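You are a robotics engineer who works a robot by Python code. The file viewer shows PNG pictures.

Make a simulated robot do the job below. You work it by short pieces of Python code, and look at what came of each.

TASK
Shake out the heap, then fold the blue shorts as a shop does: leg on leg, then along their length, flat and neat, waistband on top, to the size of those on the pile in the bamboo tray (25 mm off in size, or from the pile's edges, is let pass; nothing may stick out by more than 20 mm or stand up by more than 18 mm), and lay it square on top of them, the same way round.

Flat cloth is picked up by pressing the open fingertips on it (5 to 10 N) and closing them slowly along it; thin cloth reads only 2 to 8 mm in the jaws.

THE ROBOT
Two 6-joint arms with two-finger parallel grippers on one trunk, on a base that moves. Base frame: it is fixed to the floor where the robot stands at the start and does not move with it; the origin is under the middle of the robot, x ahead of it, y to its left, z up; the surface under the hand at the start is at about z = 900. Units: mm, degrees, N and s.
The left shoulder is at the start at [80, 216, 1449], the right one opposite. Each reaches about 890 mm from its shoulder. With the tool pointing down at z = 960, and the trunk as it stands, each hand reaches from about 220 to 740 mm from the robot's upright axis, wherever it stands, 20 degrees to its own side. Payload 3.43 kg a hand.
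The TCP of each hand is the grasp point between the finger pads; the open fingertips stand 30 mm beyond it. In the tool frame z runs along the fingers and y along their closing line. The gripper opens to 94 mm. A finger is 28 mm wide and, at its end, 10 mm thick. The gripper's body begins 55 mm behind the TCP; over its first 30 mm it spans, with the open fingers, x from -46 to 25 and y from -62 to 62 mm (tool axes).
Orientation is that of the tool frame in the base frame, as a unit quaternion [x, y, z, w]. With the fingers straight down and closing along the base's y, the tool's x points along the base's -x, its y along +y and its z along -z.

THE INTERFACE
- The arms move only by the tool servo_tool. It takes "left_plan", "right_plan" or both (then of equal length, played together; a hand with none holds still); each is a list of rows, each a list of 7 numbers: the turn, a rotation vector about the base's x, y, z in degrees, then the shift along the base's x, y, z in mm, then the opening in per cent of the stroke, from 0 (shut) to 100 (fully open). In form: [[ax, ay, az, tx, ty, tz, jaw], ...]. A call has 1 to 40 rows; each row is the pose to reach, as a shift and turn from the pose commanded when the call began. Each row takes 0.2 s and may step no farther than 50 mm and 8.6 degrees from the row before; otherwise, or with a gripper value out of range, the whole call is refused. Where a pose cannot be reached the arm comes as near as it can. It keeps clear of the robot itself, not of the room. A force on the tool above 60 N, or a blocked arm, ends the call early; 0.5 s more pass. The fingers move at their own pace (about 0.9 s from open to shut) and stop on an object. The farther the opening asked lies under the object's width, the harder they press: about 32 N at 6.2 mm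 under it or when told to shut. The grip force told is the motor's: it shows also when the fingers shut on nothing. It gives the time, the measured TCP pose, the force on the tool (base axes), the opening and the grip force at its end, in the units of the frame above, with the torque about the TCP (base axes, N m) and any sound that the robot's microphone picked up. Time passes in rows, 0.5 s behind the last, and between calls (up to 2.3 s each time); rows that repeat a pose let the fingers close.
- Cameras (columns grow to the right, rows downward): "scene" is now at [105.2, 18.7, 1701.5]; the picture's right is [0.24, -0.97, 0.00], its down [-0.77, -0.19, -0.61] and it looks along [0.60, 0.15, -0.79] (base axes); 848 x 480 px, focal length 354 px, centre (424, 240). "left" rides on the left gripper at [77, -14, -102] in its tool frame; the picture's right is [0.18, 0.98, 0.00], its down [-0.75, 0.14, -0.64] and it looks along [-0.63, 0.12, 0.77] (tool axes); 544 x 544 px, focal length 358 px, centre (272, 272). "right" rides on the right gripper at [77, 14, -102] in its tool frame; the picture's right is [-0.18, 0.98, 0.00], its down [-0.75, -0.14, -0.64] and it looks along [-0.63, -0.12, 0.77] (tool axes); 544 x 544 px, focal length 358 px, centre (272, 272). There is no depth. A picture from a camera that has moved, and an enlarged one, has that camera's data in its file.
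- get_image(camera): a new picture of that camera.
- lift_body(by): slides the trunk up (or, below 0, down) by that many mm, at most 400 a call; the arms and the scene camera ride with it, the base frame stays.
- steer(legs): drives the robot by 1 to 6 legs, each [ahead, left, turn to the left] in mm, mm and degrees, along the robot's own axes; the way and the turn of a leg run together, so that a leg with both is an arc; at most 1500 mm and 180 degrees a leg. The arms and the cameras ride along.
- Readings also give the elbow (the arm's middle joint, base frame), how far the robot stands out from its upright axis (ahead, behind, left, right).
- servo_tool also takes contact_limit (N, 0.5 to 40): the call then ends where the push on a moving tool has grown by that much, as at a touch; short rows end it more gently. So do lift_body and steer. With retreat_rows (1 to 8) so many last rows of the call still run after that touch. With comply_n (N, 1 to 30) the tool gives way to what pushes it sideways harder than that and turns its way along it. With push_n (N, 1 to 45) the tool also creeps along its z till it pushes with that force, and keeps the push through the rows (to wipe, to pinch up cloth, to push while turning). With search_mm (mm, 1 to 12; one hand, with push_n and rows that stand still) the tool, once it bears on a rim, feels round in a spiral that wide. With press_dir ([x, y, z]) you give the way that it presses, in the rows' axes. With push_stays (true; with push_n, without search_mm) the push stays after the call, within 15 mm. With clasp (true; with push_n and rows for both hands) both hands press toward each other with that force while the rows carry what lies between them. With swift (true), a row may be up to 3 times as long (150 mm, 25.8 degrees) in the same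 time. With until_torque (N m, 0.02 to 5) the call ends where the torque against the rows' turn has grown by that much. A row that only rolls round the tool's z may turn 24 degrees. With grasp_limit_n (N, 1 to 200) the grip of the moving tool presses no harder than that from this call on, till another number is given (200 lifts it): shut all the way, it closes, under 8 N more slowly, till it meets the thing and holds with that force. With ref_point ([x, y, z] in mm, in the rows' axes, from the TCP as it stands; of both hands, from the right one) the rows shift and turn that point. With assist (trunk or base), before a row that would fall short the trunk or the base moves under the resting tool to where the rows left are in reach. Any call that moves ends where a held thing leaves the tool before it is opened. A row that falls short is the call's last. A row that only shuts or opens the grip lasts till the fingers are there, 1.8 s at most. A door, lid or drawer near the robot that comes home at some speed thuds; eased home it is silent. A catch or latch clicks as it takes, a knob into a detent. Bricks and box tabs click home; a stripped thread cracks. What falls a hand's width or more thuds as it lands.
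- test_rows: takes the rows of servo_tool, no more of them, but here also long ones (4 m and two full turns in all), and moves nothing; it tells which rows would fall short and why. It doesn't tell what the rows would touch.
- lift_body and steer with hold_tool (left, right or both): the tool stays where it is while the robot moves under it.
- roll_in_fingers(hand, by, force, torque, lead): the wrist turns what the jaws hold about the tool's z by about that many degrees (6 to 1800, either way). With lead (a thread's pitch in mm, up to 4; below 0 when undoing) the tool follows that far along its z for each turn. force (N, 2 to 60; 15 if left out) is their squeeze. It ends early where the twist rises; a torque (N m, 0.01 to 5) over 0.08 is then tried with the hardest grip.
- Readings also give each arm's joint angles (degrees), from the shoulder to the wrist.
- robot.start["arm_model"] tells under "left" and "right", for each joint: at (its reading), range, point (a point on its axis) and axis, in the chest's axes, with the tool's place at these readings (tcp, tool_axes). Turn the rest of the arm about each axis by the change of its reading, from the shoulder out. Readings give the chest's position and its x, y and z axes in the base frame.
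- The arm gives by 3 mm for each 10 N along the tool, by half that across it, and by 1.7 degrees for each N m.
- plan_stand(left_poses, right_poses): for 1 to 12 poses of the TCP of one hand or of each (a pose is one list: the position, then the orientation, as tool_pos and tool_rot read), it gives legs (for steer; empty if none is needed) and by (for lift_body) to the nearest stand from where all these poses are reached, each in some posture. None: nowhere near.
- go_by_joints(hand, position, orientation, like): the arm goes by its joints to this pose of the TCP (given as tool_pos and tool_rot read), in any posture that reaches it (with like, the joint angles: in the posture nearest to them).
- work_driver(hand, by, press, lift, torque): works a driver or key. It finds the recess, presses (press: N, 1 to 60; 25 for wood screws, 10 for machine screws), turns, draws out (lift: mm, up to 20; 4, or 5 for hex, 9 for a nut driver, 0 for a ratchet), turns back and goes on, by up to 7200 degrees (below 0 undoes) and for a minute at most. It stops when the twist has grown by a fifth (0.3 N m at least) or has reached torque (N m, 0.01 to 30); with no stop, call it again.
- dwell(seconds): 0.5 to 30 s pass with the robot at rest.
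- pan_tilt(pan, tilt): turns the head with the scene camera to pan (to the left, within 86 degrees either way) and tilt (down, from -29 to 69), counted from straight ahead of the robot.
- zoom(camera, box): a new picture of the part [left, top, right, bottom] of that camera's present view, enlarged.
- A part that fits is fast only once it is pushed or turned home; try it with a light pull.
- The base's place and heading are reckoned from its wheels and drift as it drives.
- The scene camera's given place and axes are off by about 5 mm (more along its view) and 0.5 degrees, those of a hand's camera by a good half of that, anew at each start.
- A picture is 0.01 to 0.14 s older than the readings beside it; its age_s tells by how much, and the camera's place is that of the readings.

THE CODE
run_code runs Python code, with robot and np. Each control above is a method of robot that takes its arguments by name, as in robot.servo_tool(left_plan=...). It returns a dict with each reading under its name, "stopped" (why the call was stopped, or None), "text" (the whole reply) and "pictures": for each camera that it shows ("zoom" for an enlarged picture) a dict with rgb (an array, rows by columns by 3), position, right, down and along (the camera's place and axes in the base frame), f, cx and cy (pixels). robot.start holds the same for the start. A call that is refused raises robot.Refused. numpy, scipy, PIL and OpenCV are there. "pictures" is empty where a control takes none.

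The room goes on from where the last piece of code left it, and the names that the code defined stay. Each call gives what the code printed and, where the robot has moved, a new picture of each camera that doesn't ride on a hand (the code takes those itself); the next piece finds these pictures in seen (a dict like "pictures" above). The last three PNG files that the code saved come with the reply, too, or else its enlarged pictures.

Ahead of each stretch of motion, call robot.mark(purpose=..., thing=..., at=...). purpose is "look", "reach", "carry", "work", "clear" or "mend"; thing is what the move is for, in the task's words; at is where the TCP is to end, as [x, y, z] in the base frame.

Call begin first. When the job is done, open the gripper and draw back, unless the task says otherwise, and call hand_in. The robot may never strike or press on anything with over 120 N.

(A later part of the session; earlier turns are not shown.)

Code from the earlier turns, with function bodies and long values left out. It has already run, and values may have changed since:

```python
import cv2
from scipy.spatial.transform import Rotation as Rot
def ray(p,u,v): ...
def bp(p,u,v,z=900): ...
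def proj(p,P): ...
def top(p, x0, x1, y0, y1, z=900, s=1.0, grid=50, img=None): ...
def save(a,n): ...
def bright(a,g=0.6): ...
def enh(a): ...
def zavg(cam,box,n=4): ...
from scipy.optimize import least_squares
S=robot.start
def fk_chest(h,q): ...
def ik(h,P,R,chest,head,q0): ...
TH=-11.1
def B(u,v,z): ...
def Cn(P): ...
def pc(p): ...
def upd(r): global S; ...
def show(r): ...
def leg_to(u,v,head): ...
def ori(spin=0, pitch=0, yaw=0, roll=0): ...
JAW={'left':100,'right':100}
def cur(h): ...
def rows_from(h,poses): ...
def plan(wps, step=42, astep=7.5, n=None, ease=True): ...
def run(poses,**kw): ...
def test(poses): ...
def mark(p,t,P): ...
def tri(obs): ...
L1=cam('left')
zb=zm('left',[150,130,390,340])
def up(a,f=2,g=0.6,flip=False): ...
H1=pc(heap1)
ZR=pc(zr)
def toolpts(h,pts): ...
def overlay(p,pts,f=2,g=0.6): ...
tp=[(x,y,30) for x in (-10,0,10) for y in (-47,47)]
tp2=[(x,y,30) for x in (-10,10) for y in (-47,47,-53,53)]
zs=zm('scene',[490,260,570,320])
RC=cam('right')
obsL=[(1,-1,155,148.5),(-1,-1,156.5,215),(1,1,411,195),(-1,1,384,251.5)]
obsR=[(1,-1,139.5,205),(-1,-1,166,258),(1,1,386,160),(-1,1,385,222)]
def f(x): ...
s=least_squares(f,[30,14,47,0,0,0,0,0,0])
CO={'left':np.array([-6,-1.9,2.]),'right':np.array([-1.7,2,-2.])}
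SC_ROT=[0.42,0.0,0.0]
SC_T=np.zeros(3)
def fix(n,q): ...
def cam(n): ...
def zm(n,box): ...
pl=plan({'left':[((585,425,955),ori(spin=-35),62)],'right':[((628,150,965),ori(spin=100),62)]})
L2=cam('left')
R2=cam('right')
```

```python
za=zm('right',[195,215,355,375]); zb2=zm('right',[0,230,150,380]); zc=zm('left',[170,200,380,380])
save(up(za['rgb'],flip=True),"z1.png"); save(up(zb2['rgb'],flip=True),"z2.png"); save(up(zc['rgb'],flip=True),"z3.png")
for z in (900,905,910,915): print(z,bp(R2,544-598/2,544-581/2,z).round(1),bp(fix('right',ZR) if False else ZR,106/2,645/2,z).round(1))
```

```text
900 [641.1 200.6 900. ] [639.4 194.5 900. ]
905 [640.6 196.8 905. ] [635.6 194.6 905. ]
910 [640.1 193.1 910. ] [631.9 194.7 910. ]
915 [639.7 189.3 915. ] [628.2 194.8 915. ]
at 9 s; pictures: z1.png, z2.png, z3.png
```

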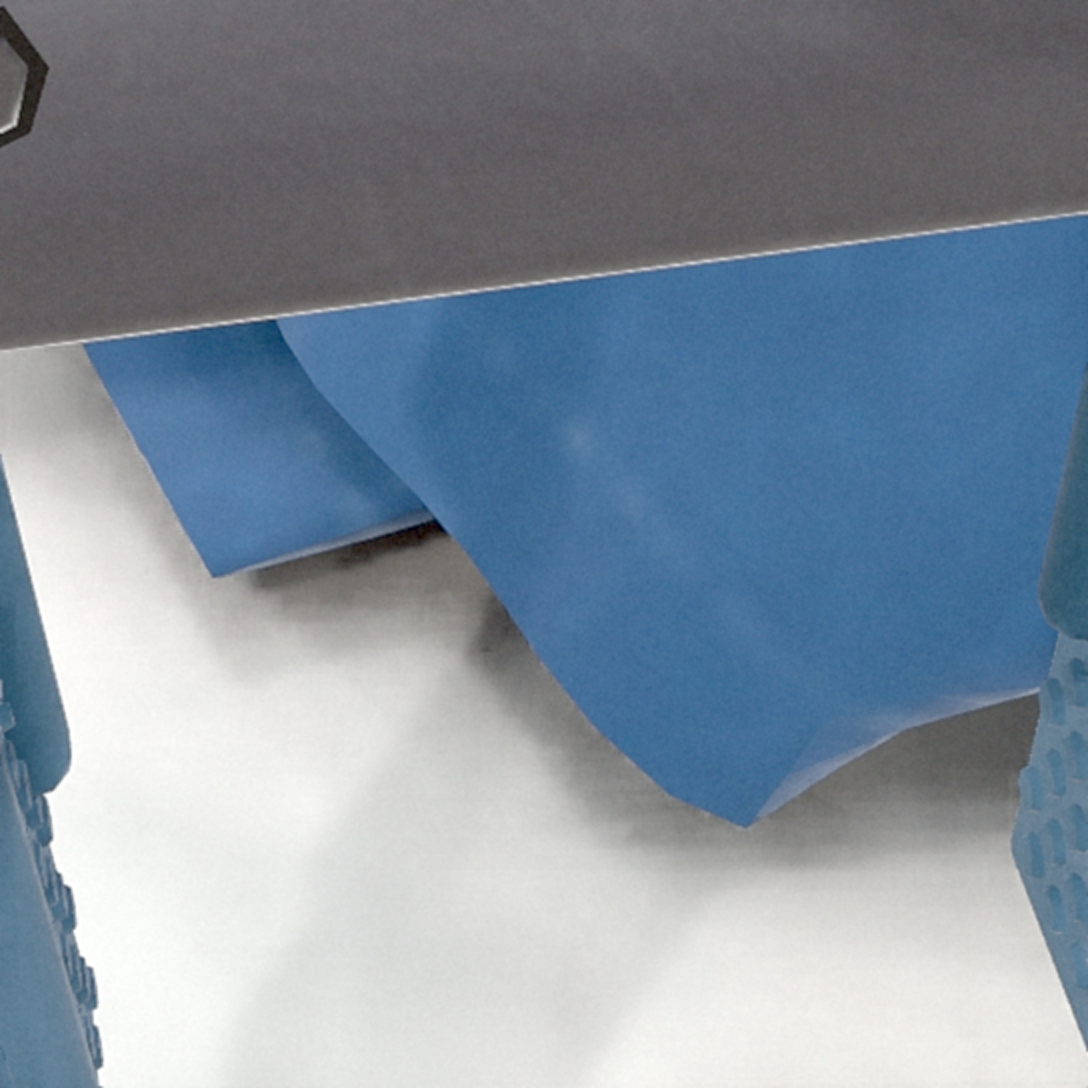

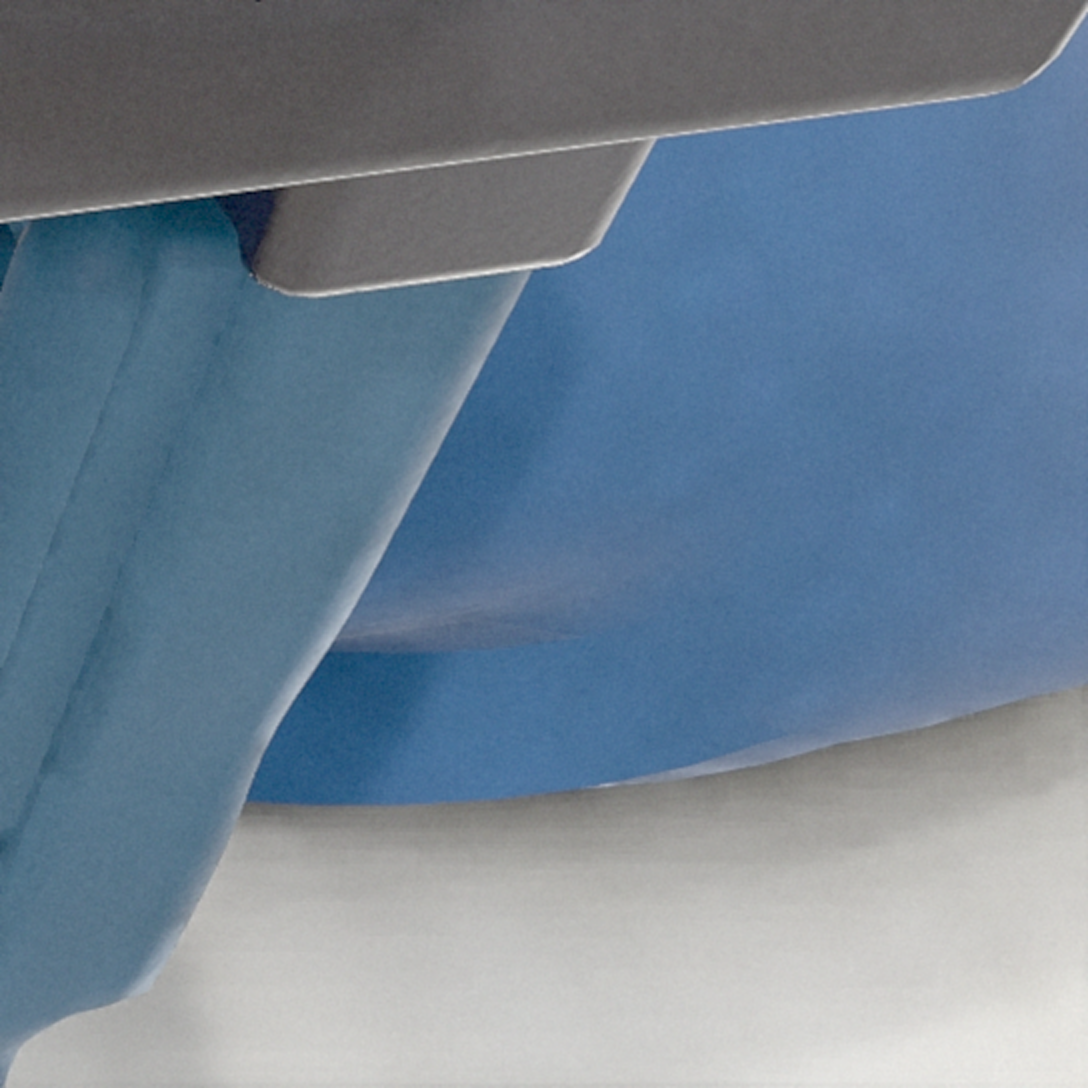

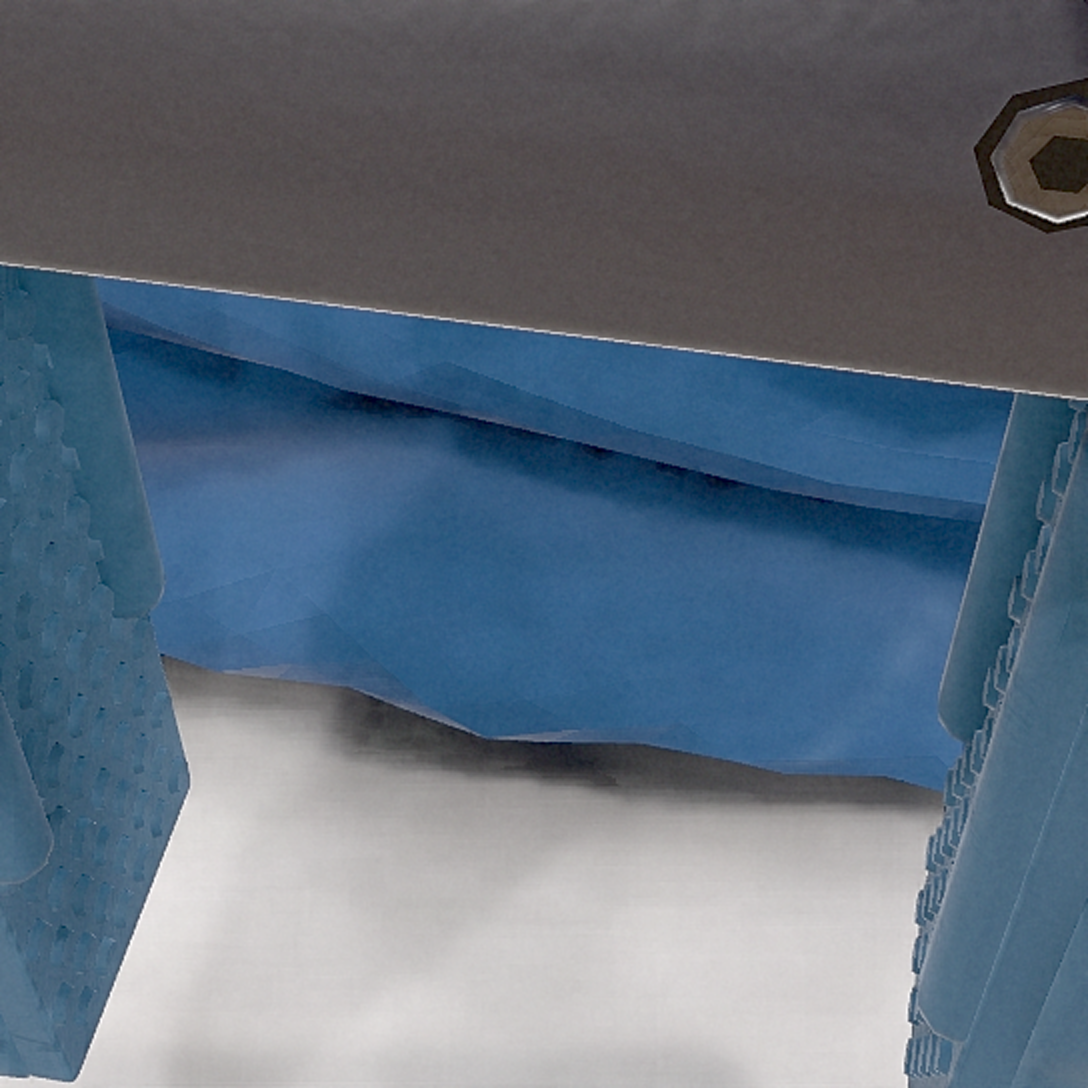

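```python
def drawfing(im,x1,y1,s,c,yaw,op,col=(255,0,0)):
    d=np.array([np.cos(np.radians(yaw)),np.sin(np.radians(yaw))]); n=np.array([-d[1],d[0]])
    for sg in (-1,1):
        q=[np.array(c[:2])+sg*d*(op/2+1+a)+n*b for a,b in ((0,-14),(0,14),(10,14),(10,-14))]
        cv2.polylines(im,[np.array([[(y1-k[1])*s,(x1-k[0])*s] for k in q]).astype(np.int32)],True,col,1)
ims=[]
for q in (L2,fix('scene',H1)):
    a=bright(top(q,560,720,320,490,z=904,s=4,grid=20),0.6); drawfing(a,720,490,4,(626,390),56,52); ims.append(a)
save(np.hstack(ims),"t.png")
```

```text
at 9 s; pictures: t.png
```

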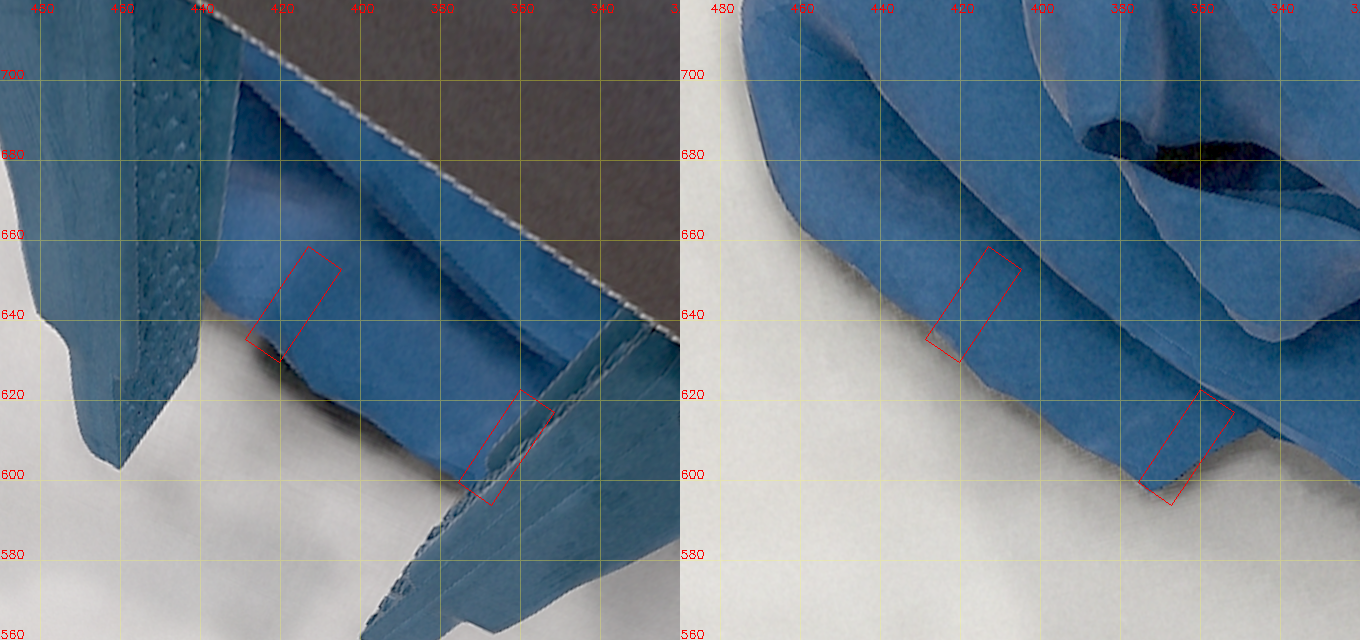

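```python
mark("reach","blue shorts, left corner",(629,393,932))
r=run(plan({'left':[((629,393,952),ori(spin=-35),55)]},step=25))
P,R=cur('left')
r=run({'left':[(np.array([629,393,z]),ori(spin=-35),55) for z in (946,941,936,932,928,924,920)]},contact_limit=6)
print(r['text'][:400])
L3=cam('left'); save(up(L3['rgb'],flip=True),"z1.png")
```

```text
stopped: None t 9.9
left C [629.9 392.6 951.6] F [-1.2 -0.5  2.6] w 52.0 g 0.0 q [-15.1, 29.2, 0.0, 68.6, -0.1, -97.8, -20.0]
right C [628.1 149.6 965.2] F [-0.2  0.1  1.2] w 58.0 g 0.0 q [-5.8, 26.2, 0.0, 76.0, -0.1, -102.2, -94.3]
stopped: stopped in row 6 (left hand): the force on the tool changed by as much as was asked; the commanded pose now lies on the row's line, as far along as the tool got t 11.6
left C [629.  392.7 934.4] F [-1.2 -1.8  4.1] w 51.9 g 0.0 q [-15.1, 28.9, 0.0, 65.9, -0.2, -94.6, -19.9]
right C [627.7 149.8 965.4] F [ 0.1 -0.9  1. ] w 58.0 g 0.0 q [-5.8, 26.2, 0.0, 76.0, -0.1, -102.2, -94.3]
t: 11.6
left_tool_pos: [692.8, 264.3, 934.4]
left_tool_rot: [0.392, 0.92, 0.001, 0.002]
left_contact_force: [-1.5, -1.5, 4.1]
left_ft_torque: [0.03, -0.03, 0.1]
left_width: 51.9
left_finger_force: 0.0
left_joint angles: [-15.1, 28.9, 0.0, 65.9, -0.2, -94.6, -19.9]
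left_elbow: [405.0, 405.0, 1150.0]
right_tool_pos: [644.8, 26.2, 965.4]
right_tool_rot: [-0.701, 0.713, 0.0, -0.001]
right_contact_forc
at 12 s; pictures: scene, z1.png
```

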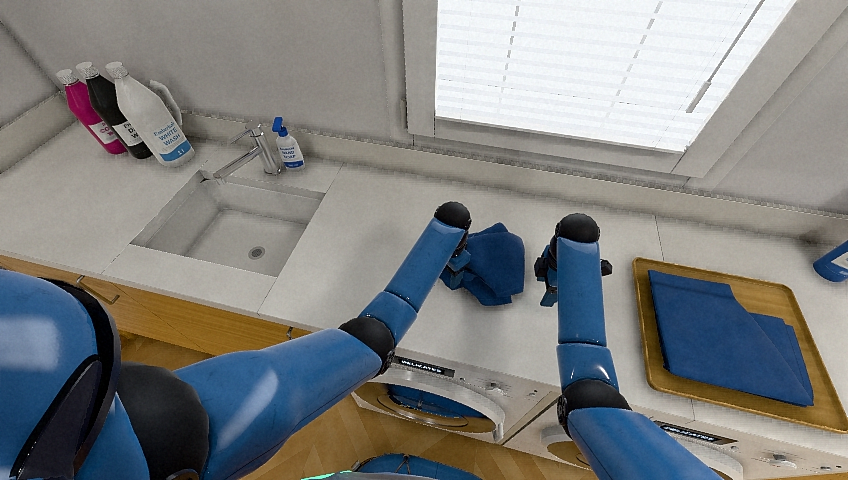

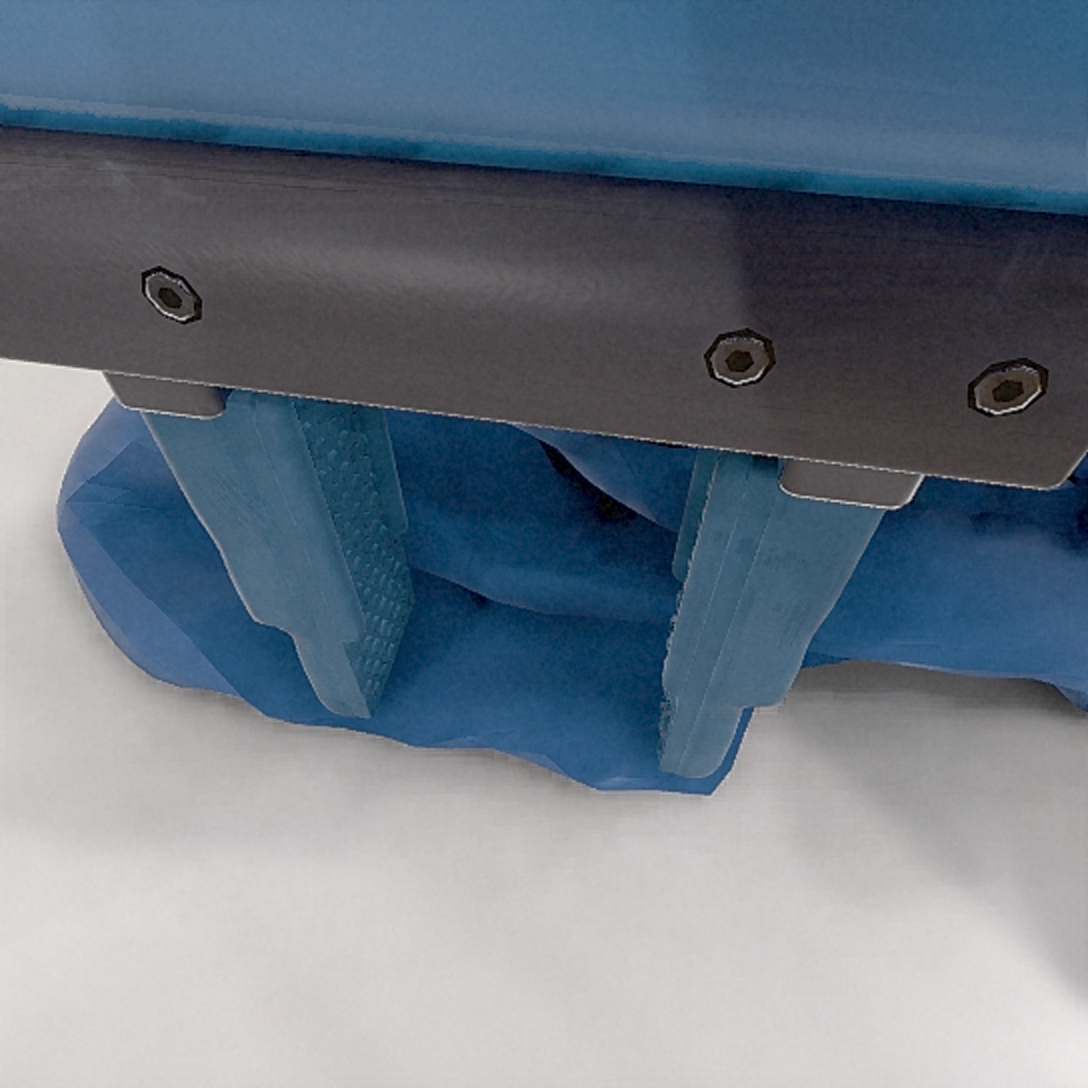

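```python
def pinch(hs,force=8,n=8):
    poses={}
    for h in hs:
        P,R=cur(h); j0=JAW[h]
        js=[j0,j0]+list(np.linspace(j0,0,n+1)[1:])+[0]
        poses[h]=[(P,R,float(j)) for j in js]
    return run(poses,push_n=force)
mark("work","blue shorts, pinch up the left corner",(629,393,933))
r=pinch(['left'])
L3=cam('left'); save(up(L3['rgb'],flip=True),"z1.png")
```

```text
stopped: None t 20.8
left C [628.9 392.8 934.2] F [-1.7 -2.7  8.1] w 8.7 g 16.2 q [-14.9, 29.2, 0.0, 65.3, 0.4, -94.6, -20.2]
right C [627.  149.6 965.9] F [ 0.1 -0.8  0.2] w 58.0 g 0.1 q [-5.8, 26.2, 0.0, 76.0, -0.1, -102.2, -94.3]
at 21 s; pictures: scene, z1.png
```

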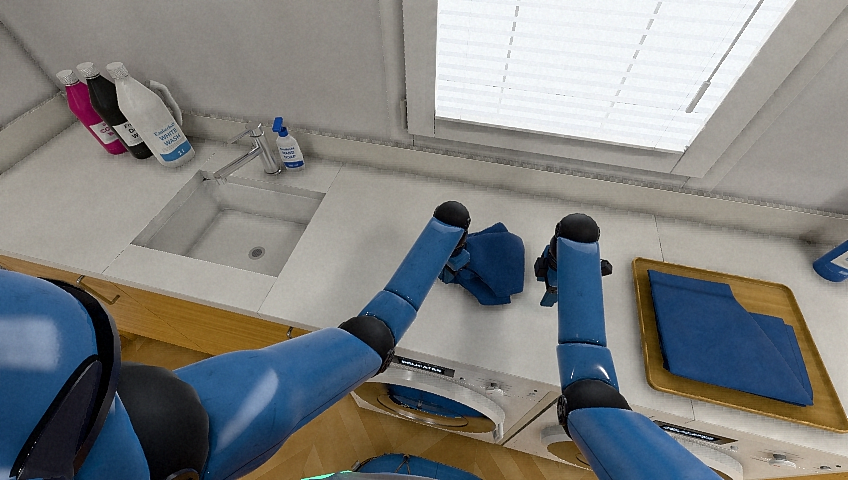

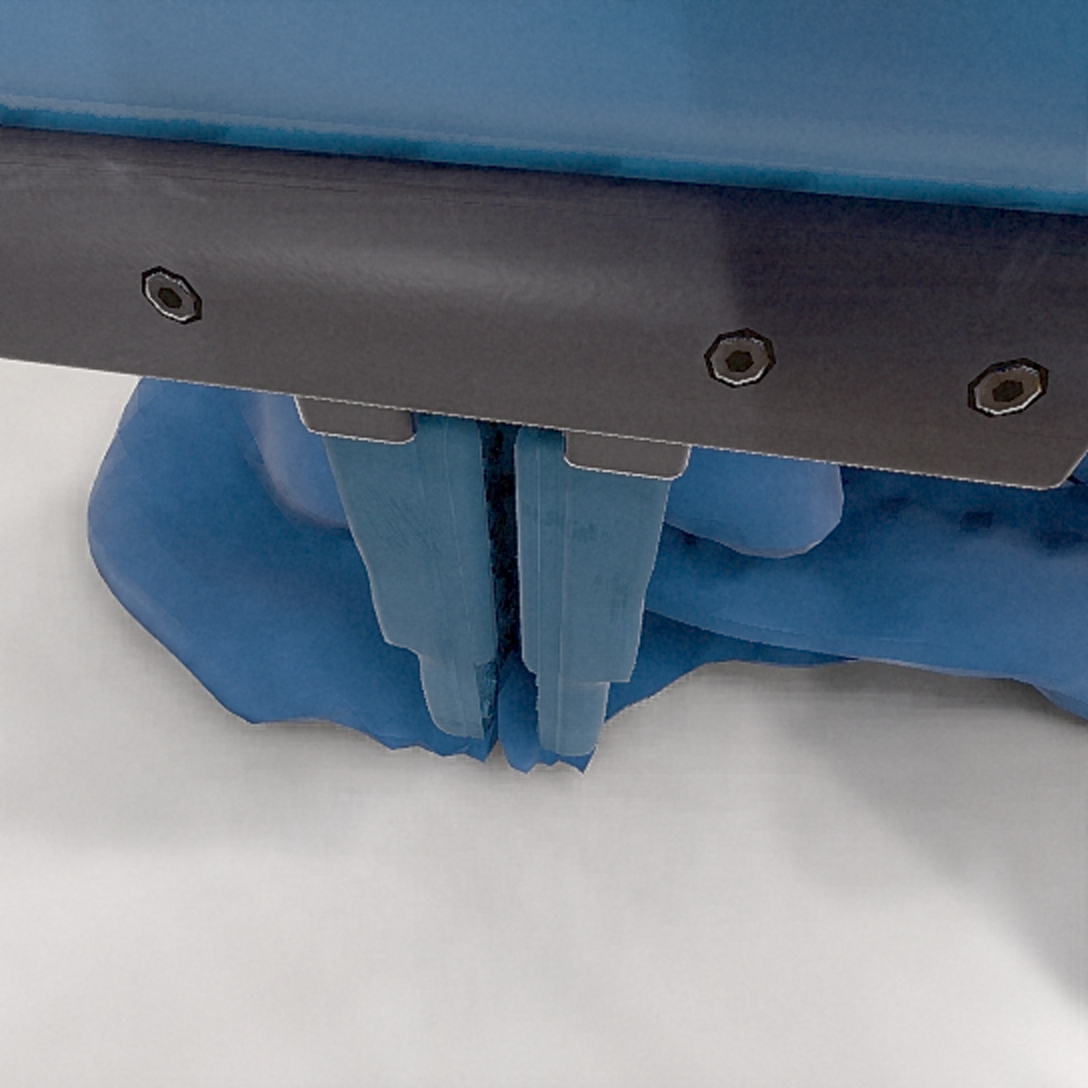

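```python
pl=plan({'left':[((610,430,1050),ori(spin=-45,pitch=5),0),((610,440,1250),ori(spin=-70,pitch=35),0),((620,420,1480),ori(spin=-90,pitch=60),0)]},step=36)
test(pl)
mark("work","blue shorts, lift the heap to shake it out",(620,420,1480))
r=run(pl)
```

```text
left hand would fall short: row 6, 7, 8, 9, 10, 11, 12, 13, 14, 15, 16 (row 6: joint 5 at its end (1 is at the shoulder); short by 12.0 mm and 2.0 degrees; the last pose is in reach with the trunk moved by 50.0 mm; with assist the robot looks for a place from which the rows are in reach)
stopped: None t 23.1
left C [ 610.6  434.6 1109.1] F [-1.  -1.5 -0.7] w 7.0 g 10.9 q [-12.9, 24.2, 0.0, 105.4, -5.1, -115.4, -42.8]
right C [627.8 149.9 965.4] F [-0.1 -1.   0.2] w 58.0 g 0.0 q [-5.8, 26.2, 0.0, 76.0, -0.1, -102.2, -94.3]
at 24 s; pictures: scene
```

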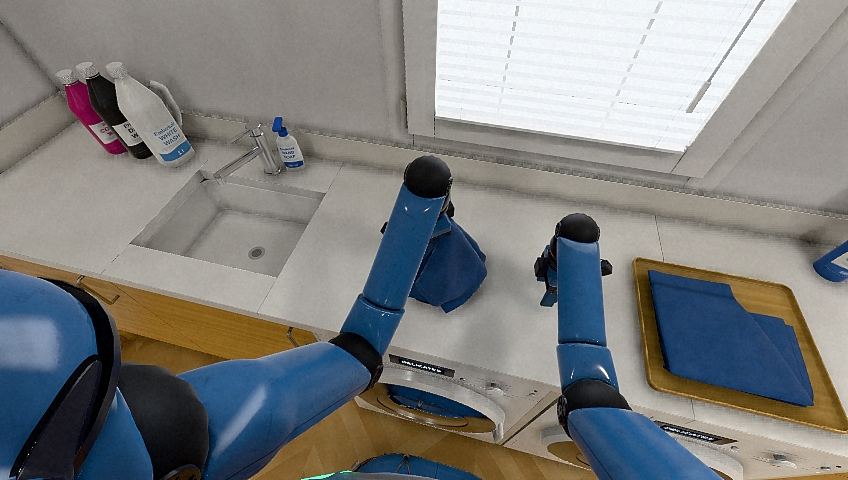

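```python
print(r['text'])
def chest():
    ax=np.array(S['chest axes']); return Cn(S['chest position']), np.degrees(np.arctan2(ax[1,0],ax[0,0]))-TH
print(chest(), S['chest axes'])
def reach(h,P,R,ch=None,hd=None,q0=None):
    c,a=chest()
    return ik(h,P,R,c if ch is None else ch,a if hd is None else hd,S[h+'_joint angles'] if q0 is None else q0)
print(reach('left',*cur('left')))
for u in (520,620,720,800):
    row=[]
    for z in (1000,1100,1200,1300,1400,1500,1600):
        best=None
        for pt in range(0,100,5):
            q,e=reach('left',(u,480,z),ori(spin=-90,pitch=pt))
            if e<0.5 and q[5]>-112: best=pt;break
        row.append(best)
    print(u,row)
L3=cam('left'); save(up(L3['rgb'],flip=True),"z1.png")
```

```text
t: 23.1
left_tool_pos: [682.8, 308.9, 1109.1]
left_tool_rot: [0.525, 0.841, 0.057, 0.115]
left_contact_force: [-1.3, -1.3, -0.7]
left_ft_torque: [0.18, -0.09, 0.04]
left_width: 7.0
left_finger_force: 10.9
left_joint angles: [-12.9, 24.2, 0.0, 105.4, -5.1, -115.4, -42.8]
left_elbow: [385.0, 423.0, 1134.0]
left hand out of reach, approached as far as the arm can: row 6 (row 6: joint 5 at its end (1 is at the shoulder); short by 12.0 mm and 2.0 degrees)
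right_tool_pos: [644.9, 26.2, 965.4]
right_tool_rot: [-0.701, 0.713, 0.0, -0.001]
right_contact_force: [-0.3, -1.0, 0.2]
right_ft_torque: [0.09, 0.04, -0.02]
right_width: 58.0
right_finger_force: 0.0
right_joint angles: [-5.8, 26.2, 0.0, 76.0, -0.1, -102.2, -94.3]
right_elbow: [328.0, 56.0, 1140.0]
left joints allow a turn about the tool's z of: [130.0, -210.0]
trunk travel left (down, up): [-781.0, 59.0]
robot x, y, heading: [99.5, 298.5, -10.9]
stands out: [640.0, 380.0, 380.0, 360.0]
chest position: [99.1, 300.4, 1449.0]
chest axes: [[0.9814, -0.1919, -0.0004], [0.1919, 0.9814, 0.0], [0.0004, -0.0001, 1.0]]
head pan, tilt: [14.0, 52.2]
(array([  39.41250426,  313.85924315, 1449.        ]), np.float64(22.163846091540467)) [[0.9814, -0.1919, -0.0004], [0.1919, 0.9814, 0.0], [0.0004, -0.0001, 1.0]]
(array([ -34.36756092,   36.54693172,    0.        ,   83.53682647,
         -4.60898707, -105.96124613,  -42.45409689]), np.float64(1.7548157040297815e-13))
520 [0, 20, 35, 50, 65, 75, 85]
620 [0, 5, 25, 40, 50, 60, 70]
720 [20, 10, 5, 5, 10, 20, 30]
800 [None, 35, 30, 30, 30, 40, 50]
at 25 s; pictures: z1.png
```

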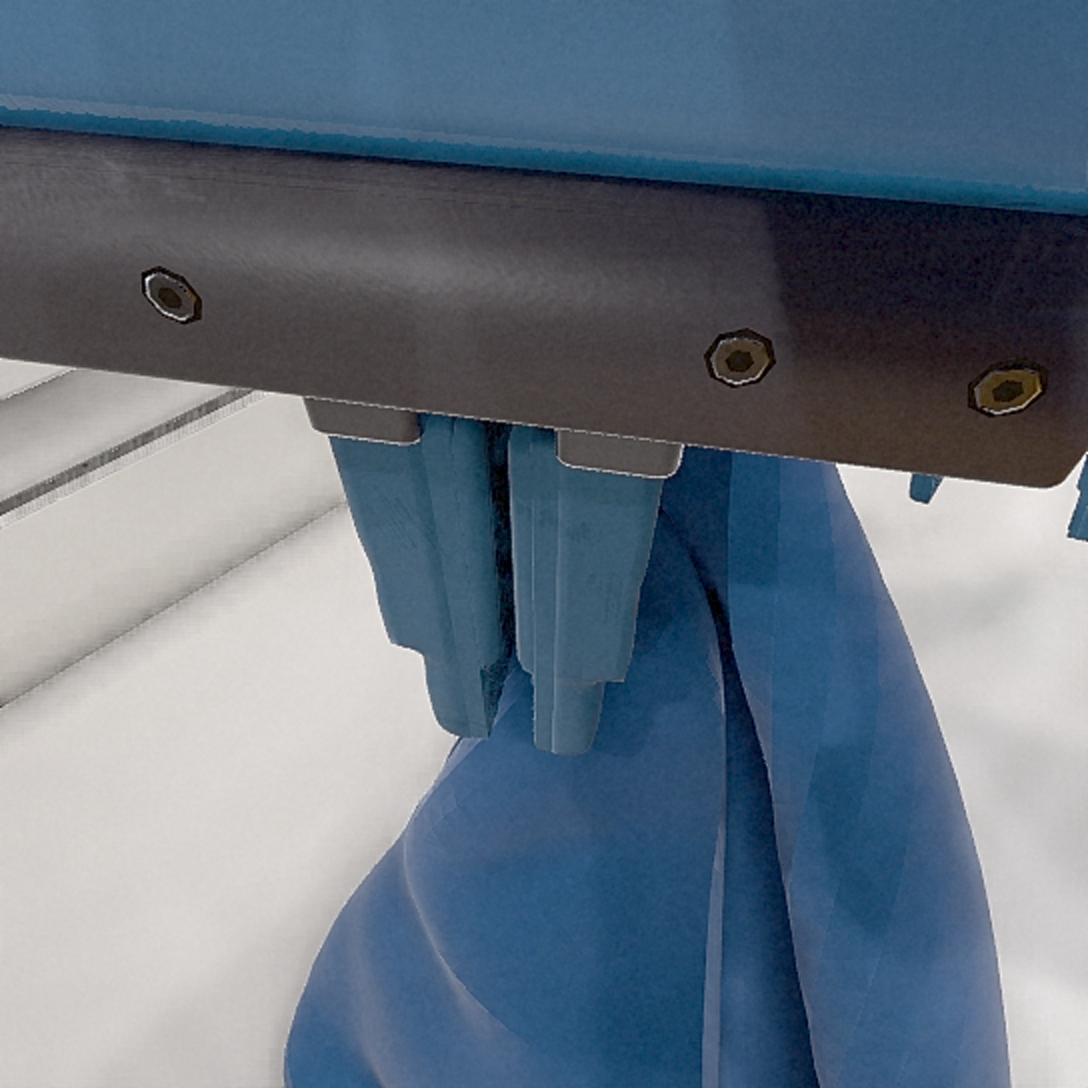

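```python
def chest():
    ax=np.array(S['chest axes']); return Cn(S['chest position']), np.degrees(np.arctan2(ax[0,1],ax[0,0]))-TH
print(reach('left',*cur('left')))
for u in (520,620,720,800):
    row=[]
    for z in (1000,1100,1200,1300,1400,1500,1600):
        best=None
        for pt in range(0,110,5):
            q,e=reach('left',(u,480,z),ori(spin=-90,pitch=pt))
            if e<0.5 and q[5]>-112: best=pt;break
        row.append(best)
    print(u,row)
zs=zm('scene',[380,185,520,325]); save(up(zs['rgb'],1.6),"z1.png")
zc=zm('left',[190,150,380,340]); save(up(zc['rgb'],2,0.45,flip=True),"z2.png")
```

```text
(array([ -12.83604633,   24.02344331,    0.        ,  105.38637201,
         -5.07557664, -115.        ,  -42.77948355]), np.float64(1.3063134385424653))
520 [5, 25, 40, 100, None, None, None]
620 [0, 20, 35, 50, 65, 75, 85]
720 [0, 0, 25, 40, 50, 60, 65]
800 [15, 5, 0, 5, 5, 15, 30]
at 25 s; pictures: z1.png, z2.png
```

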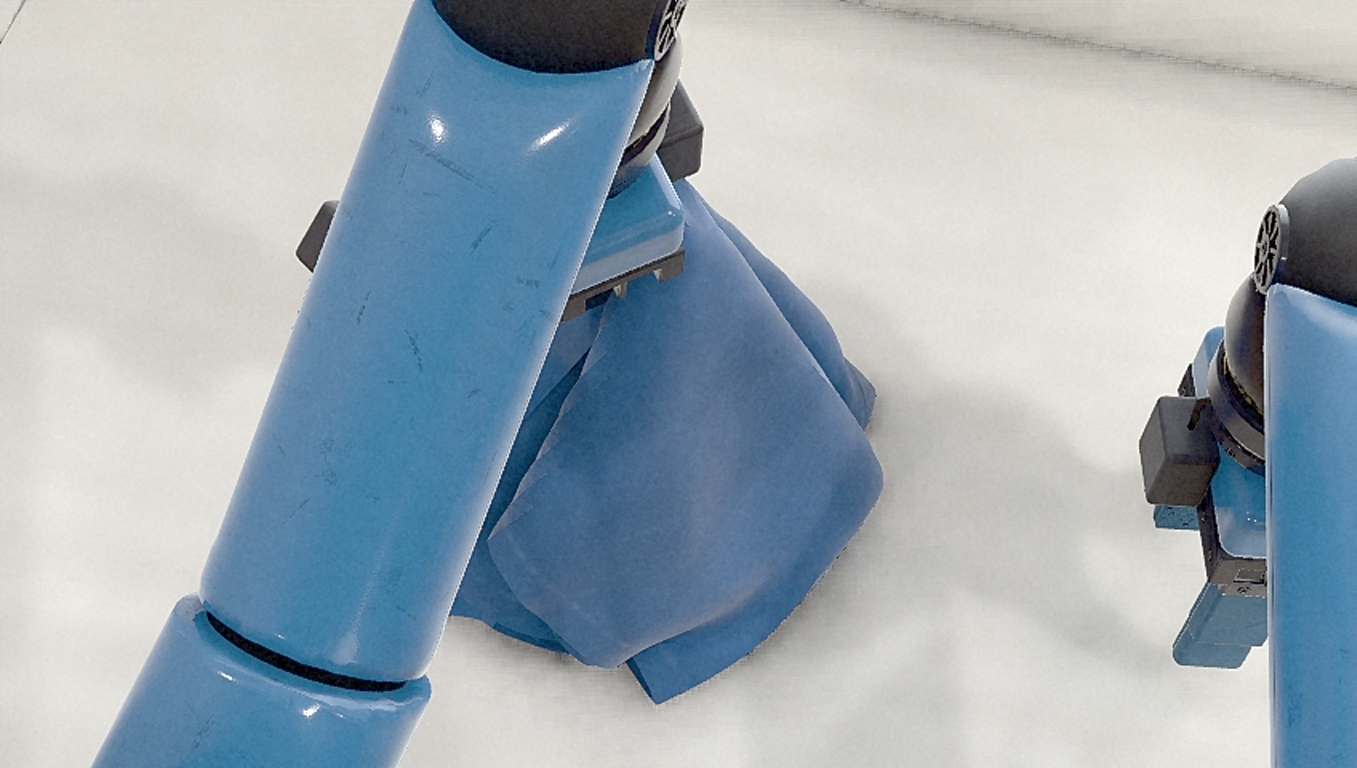

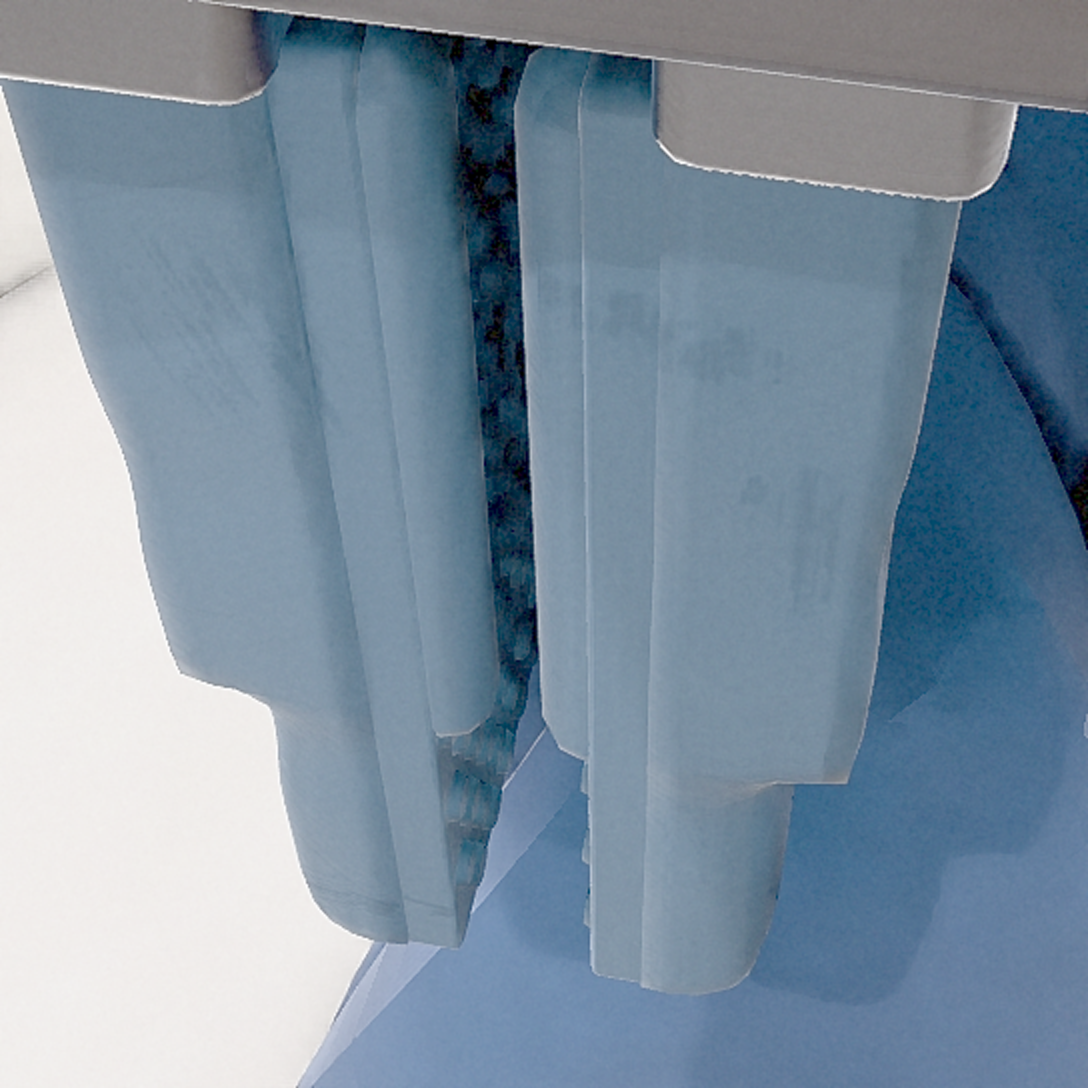

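```python
def ok(poses):
    r=robot.test_rows(**{h+'_plan':rows_from(h,poses[h]) for h in poses})
    good='every row is in reach' in r['text']
    if not good: print(r['text'])
    return good
def go(poses,**kw):
    if ok(poses): return run(poses,**kw)
    raise RuntimeError('not in reach')
pl=plan({'left':[((680,440,1190),ori(spin=-70,pitch=32),0),((720,440,1290),ori(spin=-80,pitch=42),0),((740,440,1410),ori(spin=-90,pitch=50),0)]},step=32)
mark("work","blue shorts, lift the heap to shake it out",(740,440,1410))
r=go(pl)
```

```text
stopped: None t 27.7
left C [ 740.   440.4 1410. ] F [-1.8 -1.3 -2. ] w 6.8 g 10.2 q [-11.0, 53.6, 0.0, 103.4, -8.9, -107.2, -85.4]
right C [627.9 149.8 965.2] F [-0.1 -0.9  0.3] w 58.0 g 0.1 q [-5.8, 26.2, 0.0, 76.0, -0.1, -102.2, -94.3]
at 28 s; pictures: scene
```

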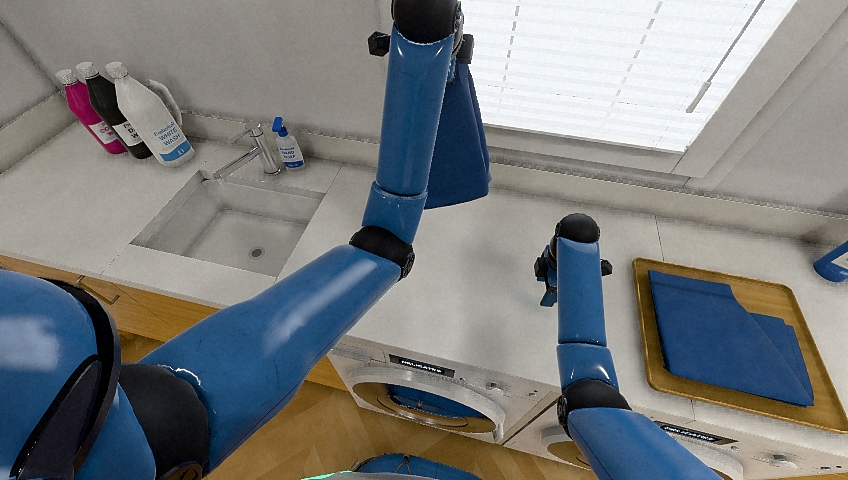

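```python
zs=zm('scene',[360,20,560,225]); save(up(zs['rgb'],1.8,0.5),"z1.png")
zs2=zm('scene',[410,150,510,220]); save(up(zs2['rgb'],1.6,0.5),"z3.png")
L4=cam('left'); save(up(L4['rgb'],flip=True,g=0.5),"z2.png")
```

```text
at 32 s; pictures: z1.png, z3.png, z2.png
```

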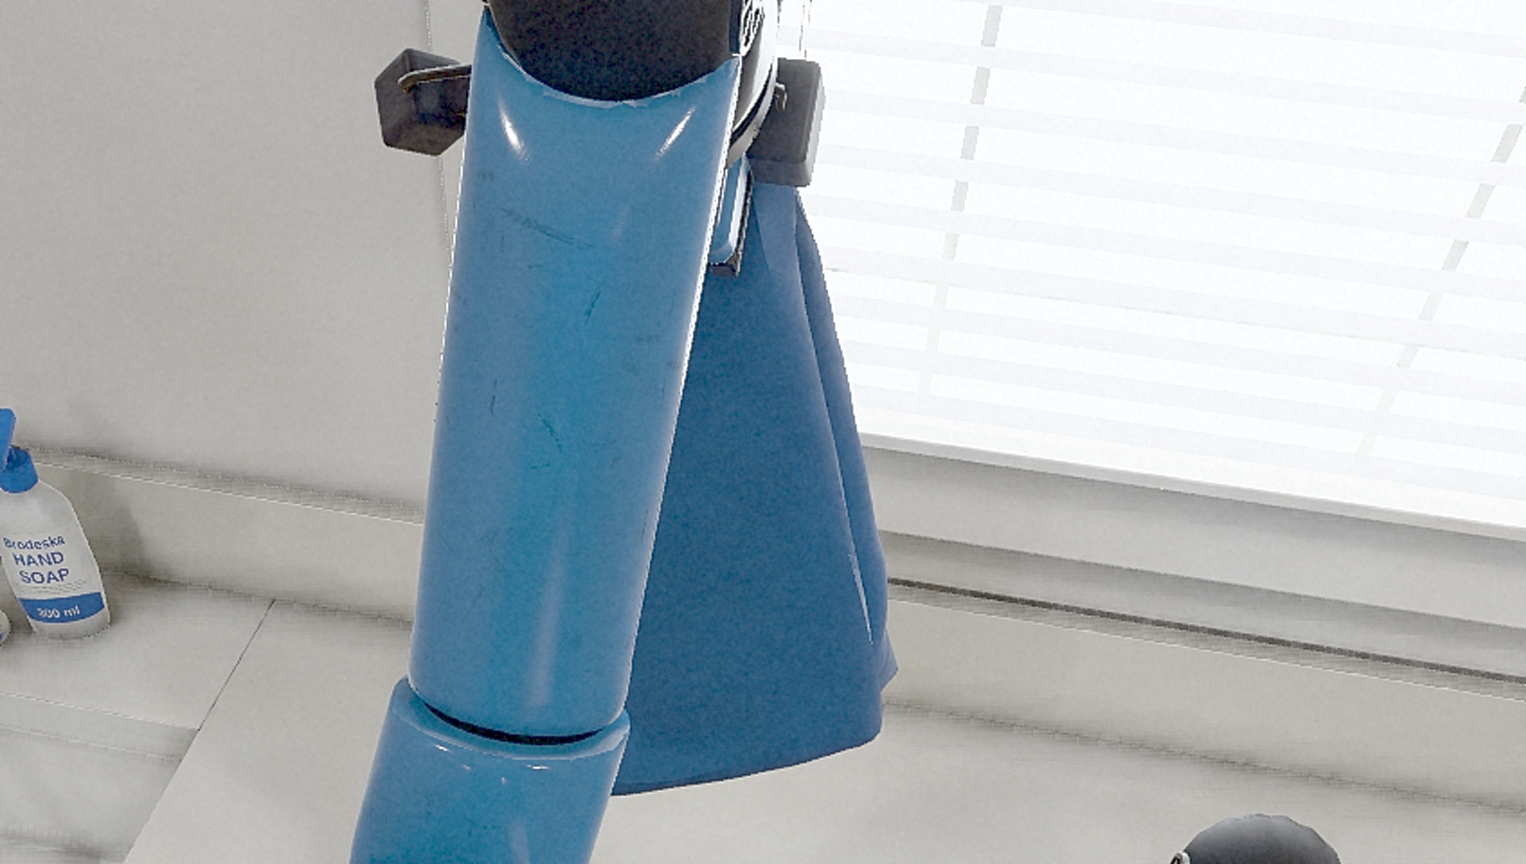

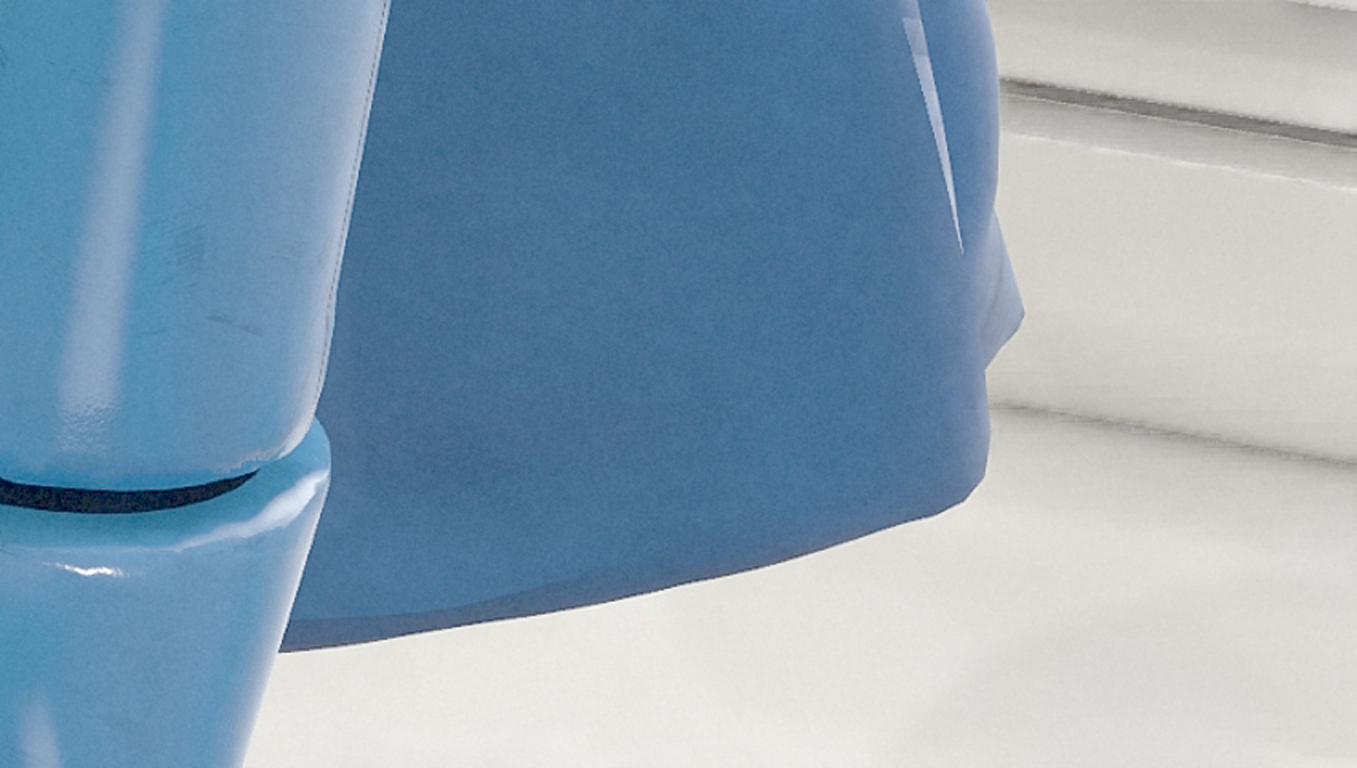

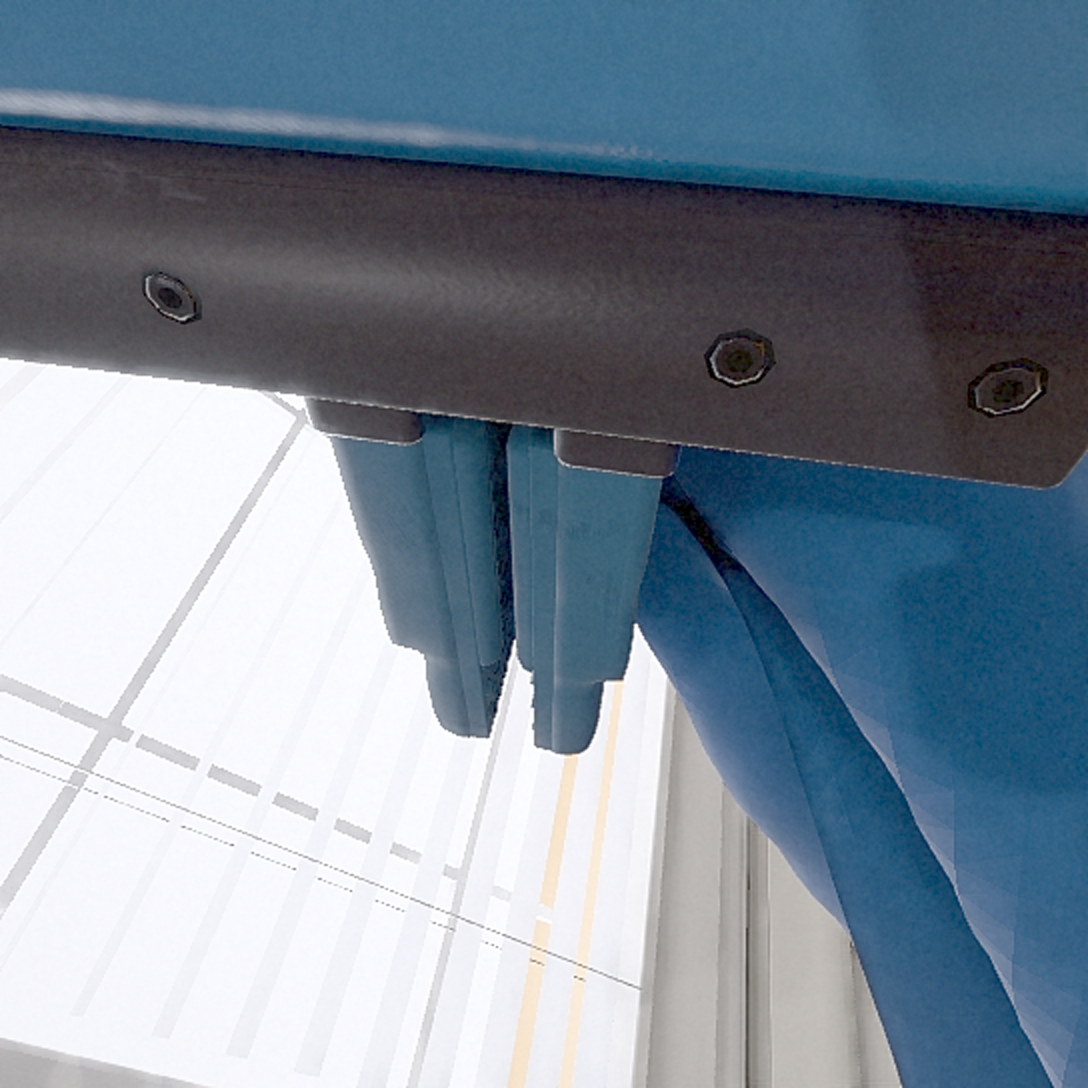

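```python
pl=plan({'left':[((720,385,1410),ori(spin=-90,pitch=56,yaw=-20),0),((700,330,1410),ori(spin=-90,pitch=62,yaw=-45),0)],
         'right':[((590,130,1030),ori(spin=40,pitch=40,yaw=35),80),((550,160,1060),ori(spin=0,pitch=85,yaw=45),100)]})
mark("reach","blue shorts, a corner of the hanging bundle",(550,160,1060))
r=go(pl)
R3=cam('right'); save(up(R3['rgb'],flip=True,g=0.5),"z2.png")
zs=zm('scene',[420,30,620,250]); save(up(zs['rgb'],1.8,0.5),"z1.png")
```

```text
stopped: None t 35.7
left C [ 699.9  329.6 1409. ] F [-2.  -1.4 -0.7] w 6.8 g 10.1 q [-8.9, 47.5, 0.0, 107.8, 31.9, -97.2, -104.4]
right C [ 550.3  160.  1059.8] F [-5.1 -1.6  2. ] w 94.0 g 0.2 q [16.1, -9.2, 0.0, 104.5, 81.4, -61.9, -81.3]
at 38 s; pictures: scene, z2.png, z1.png
```

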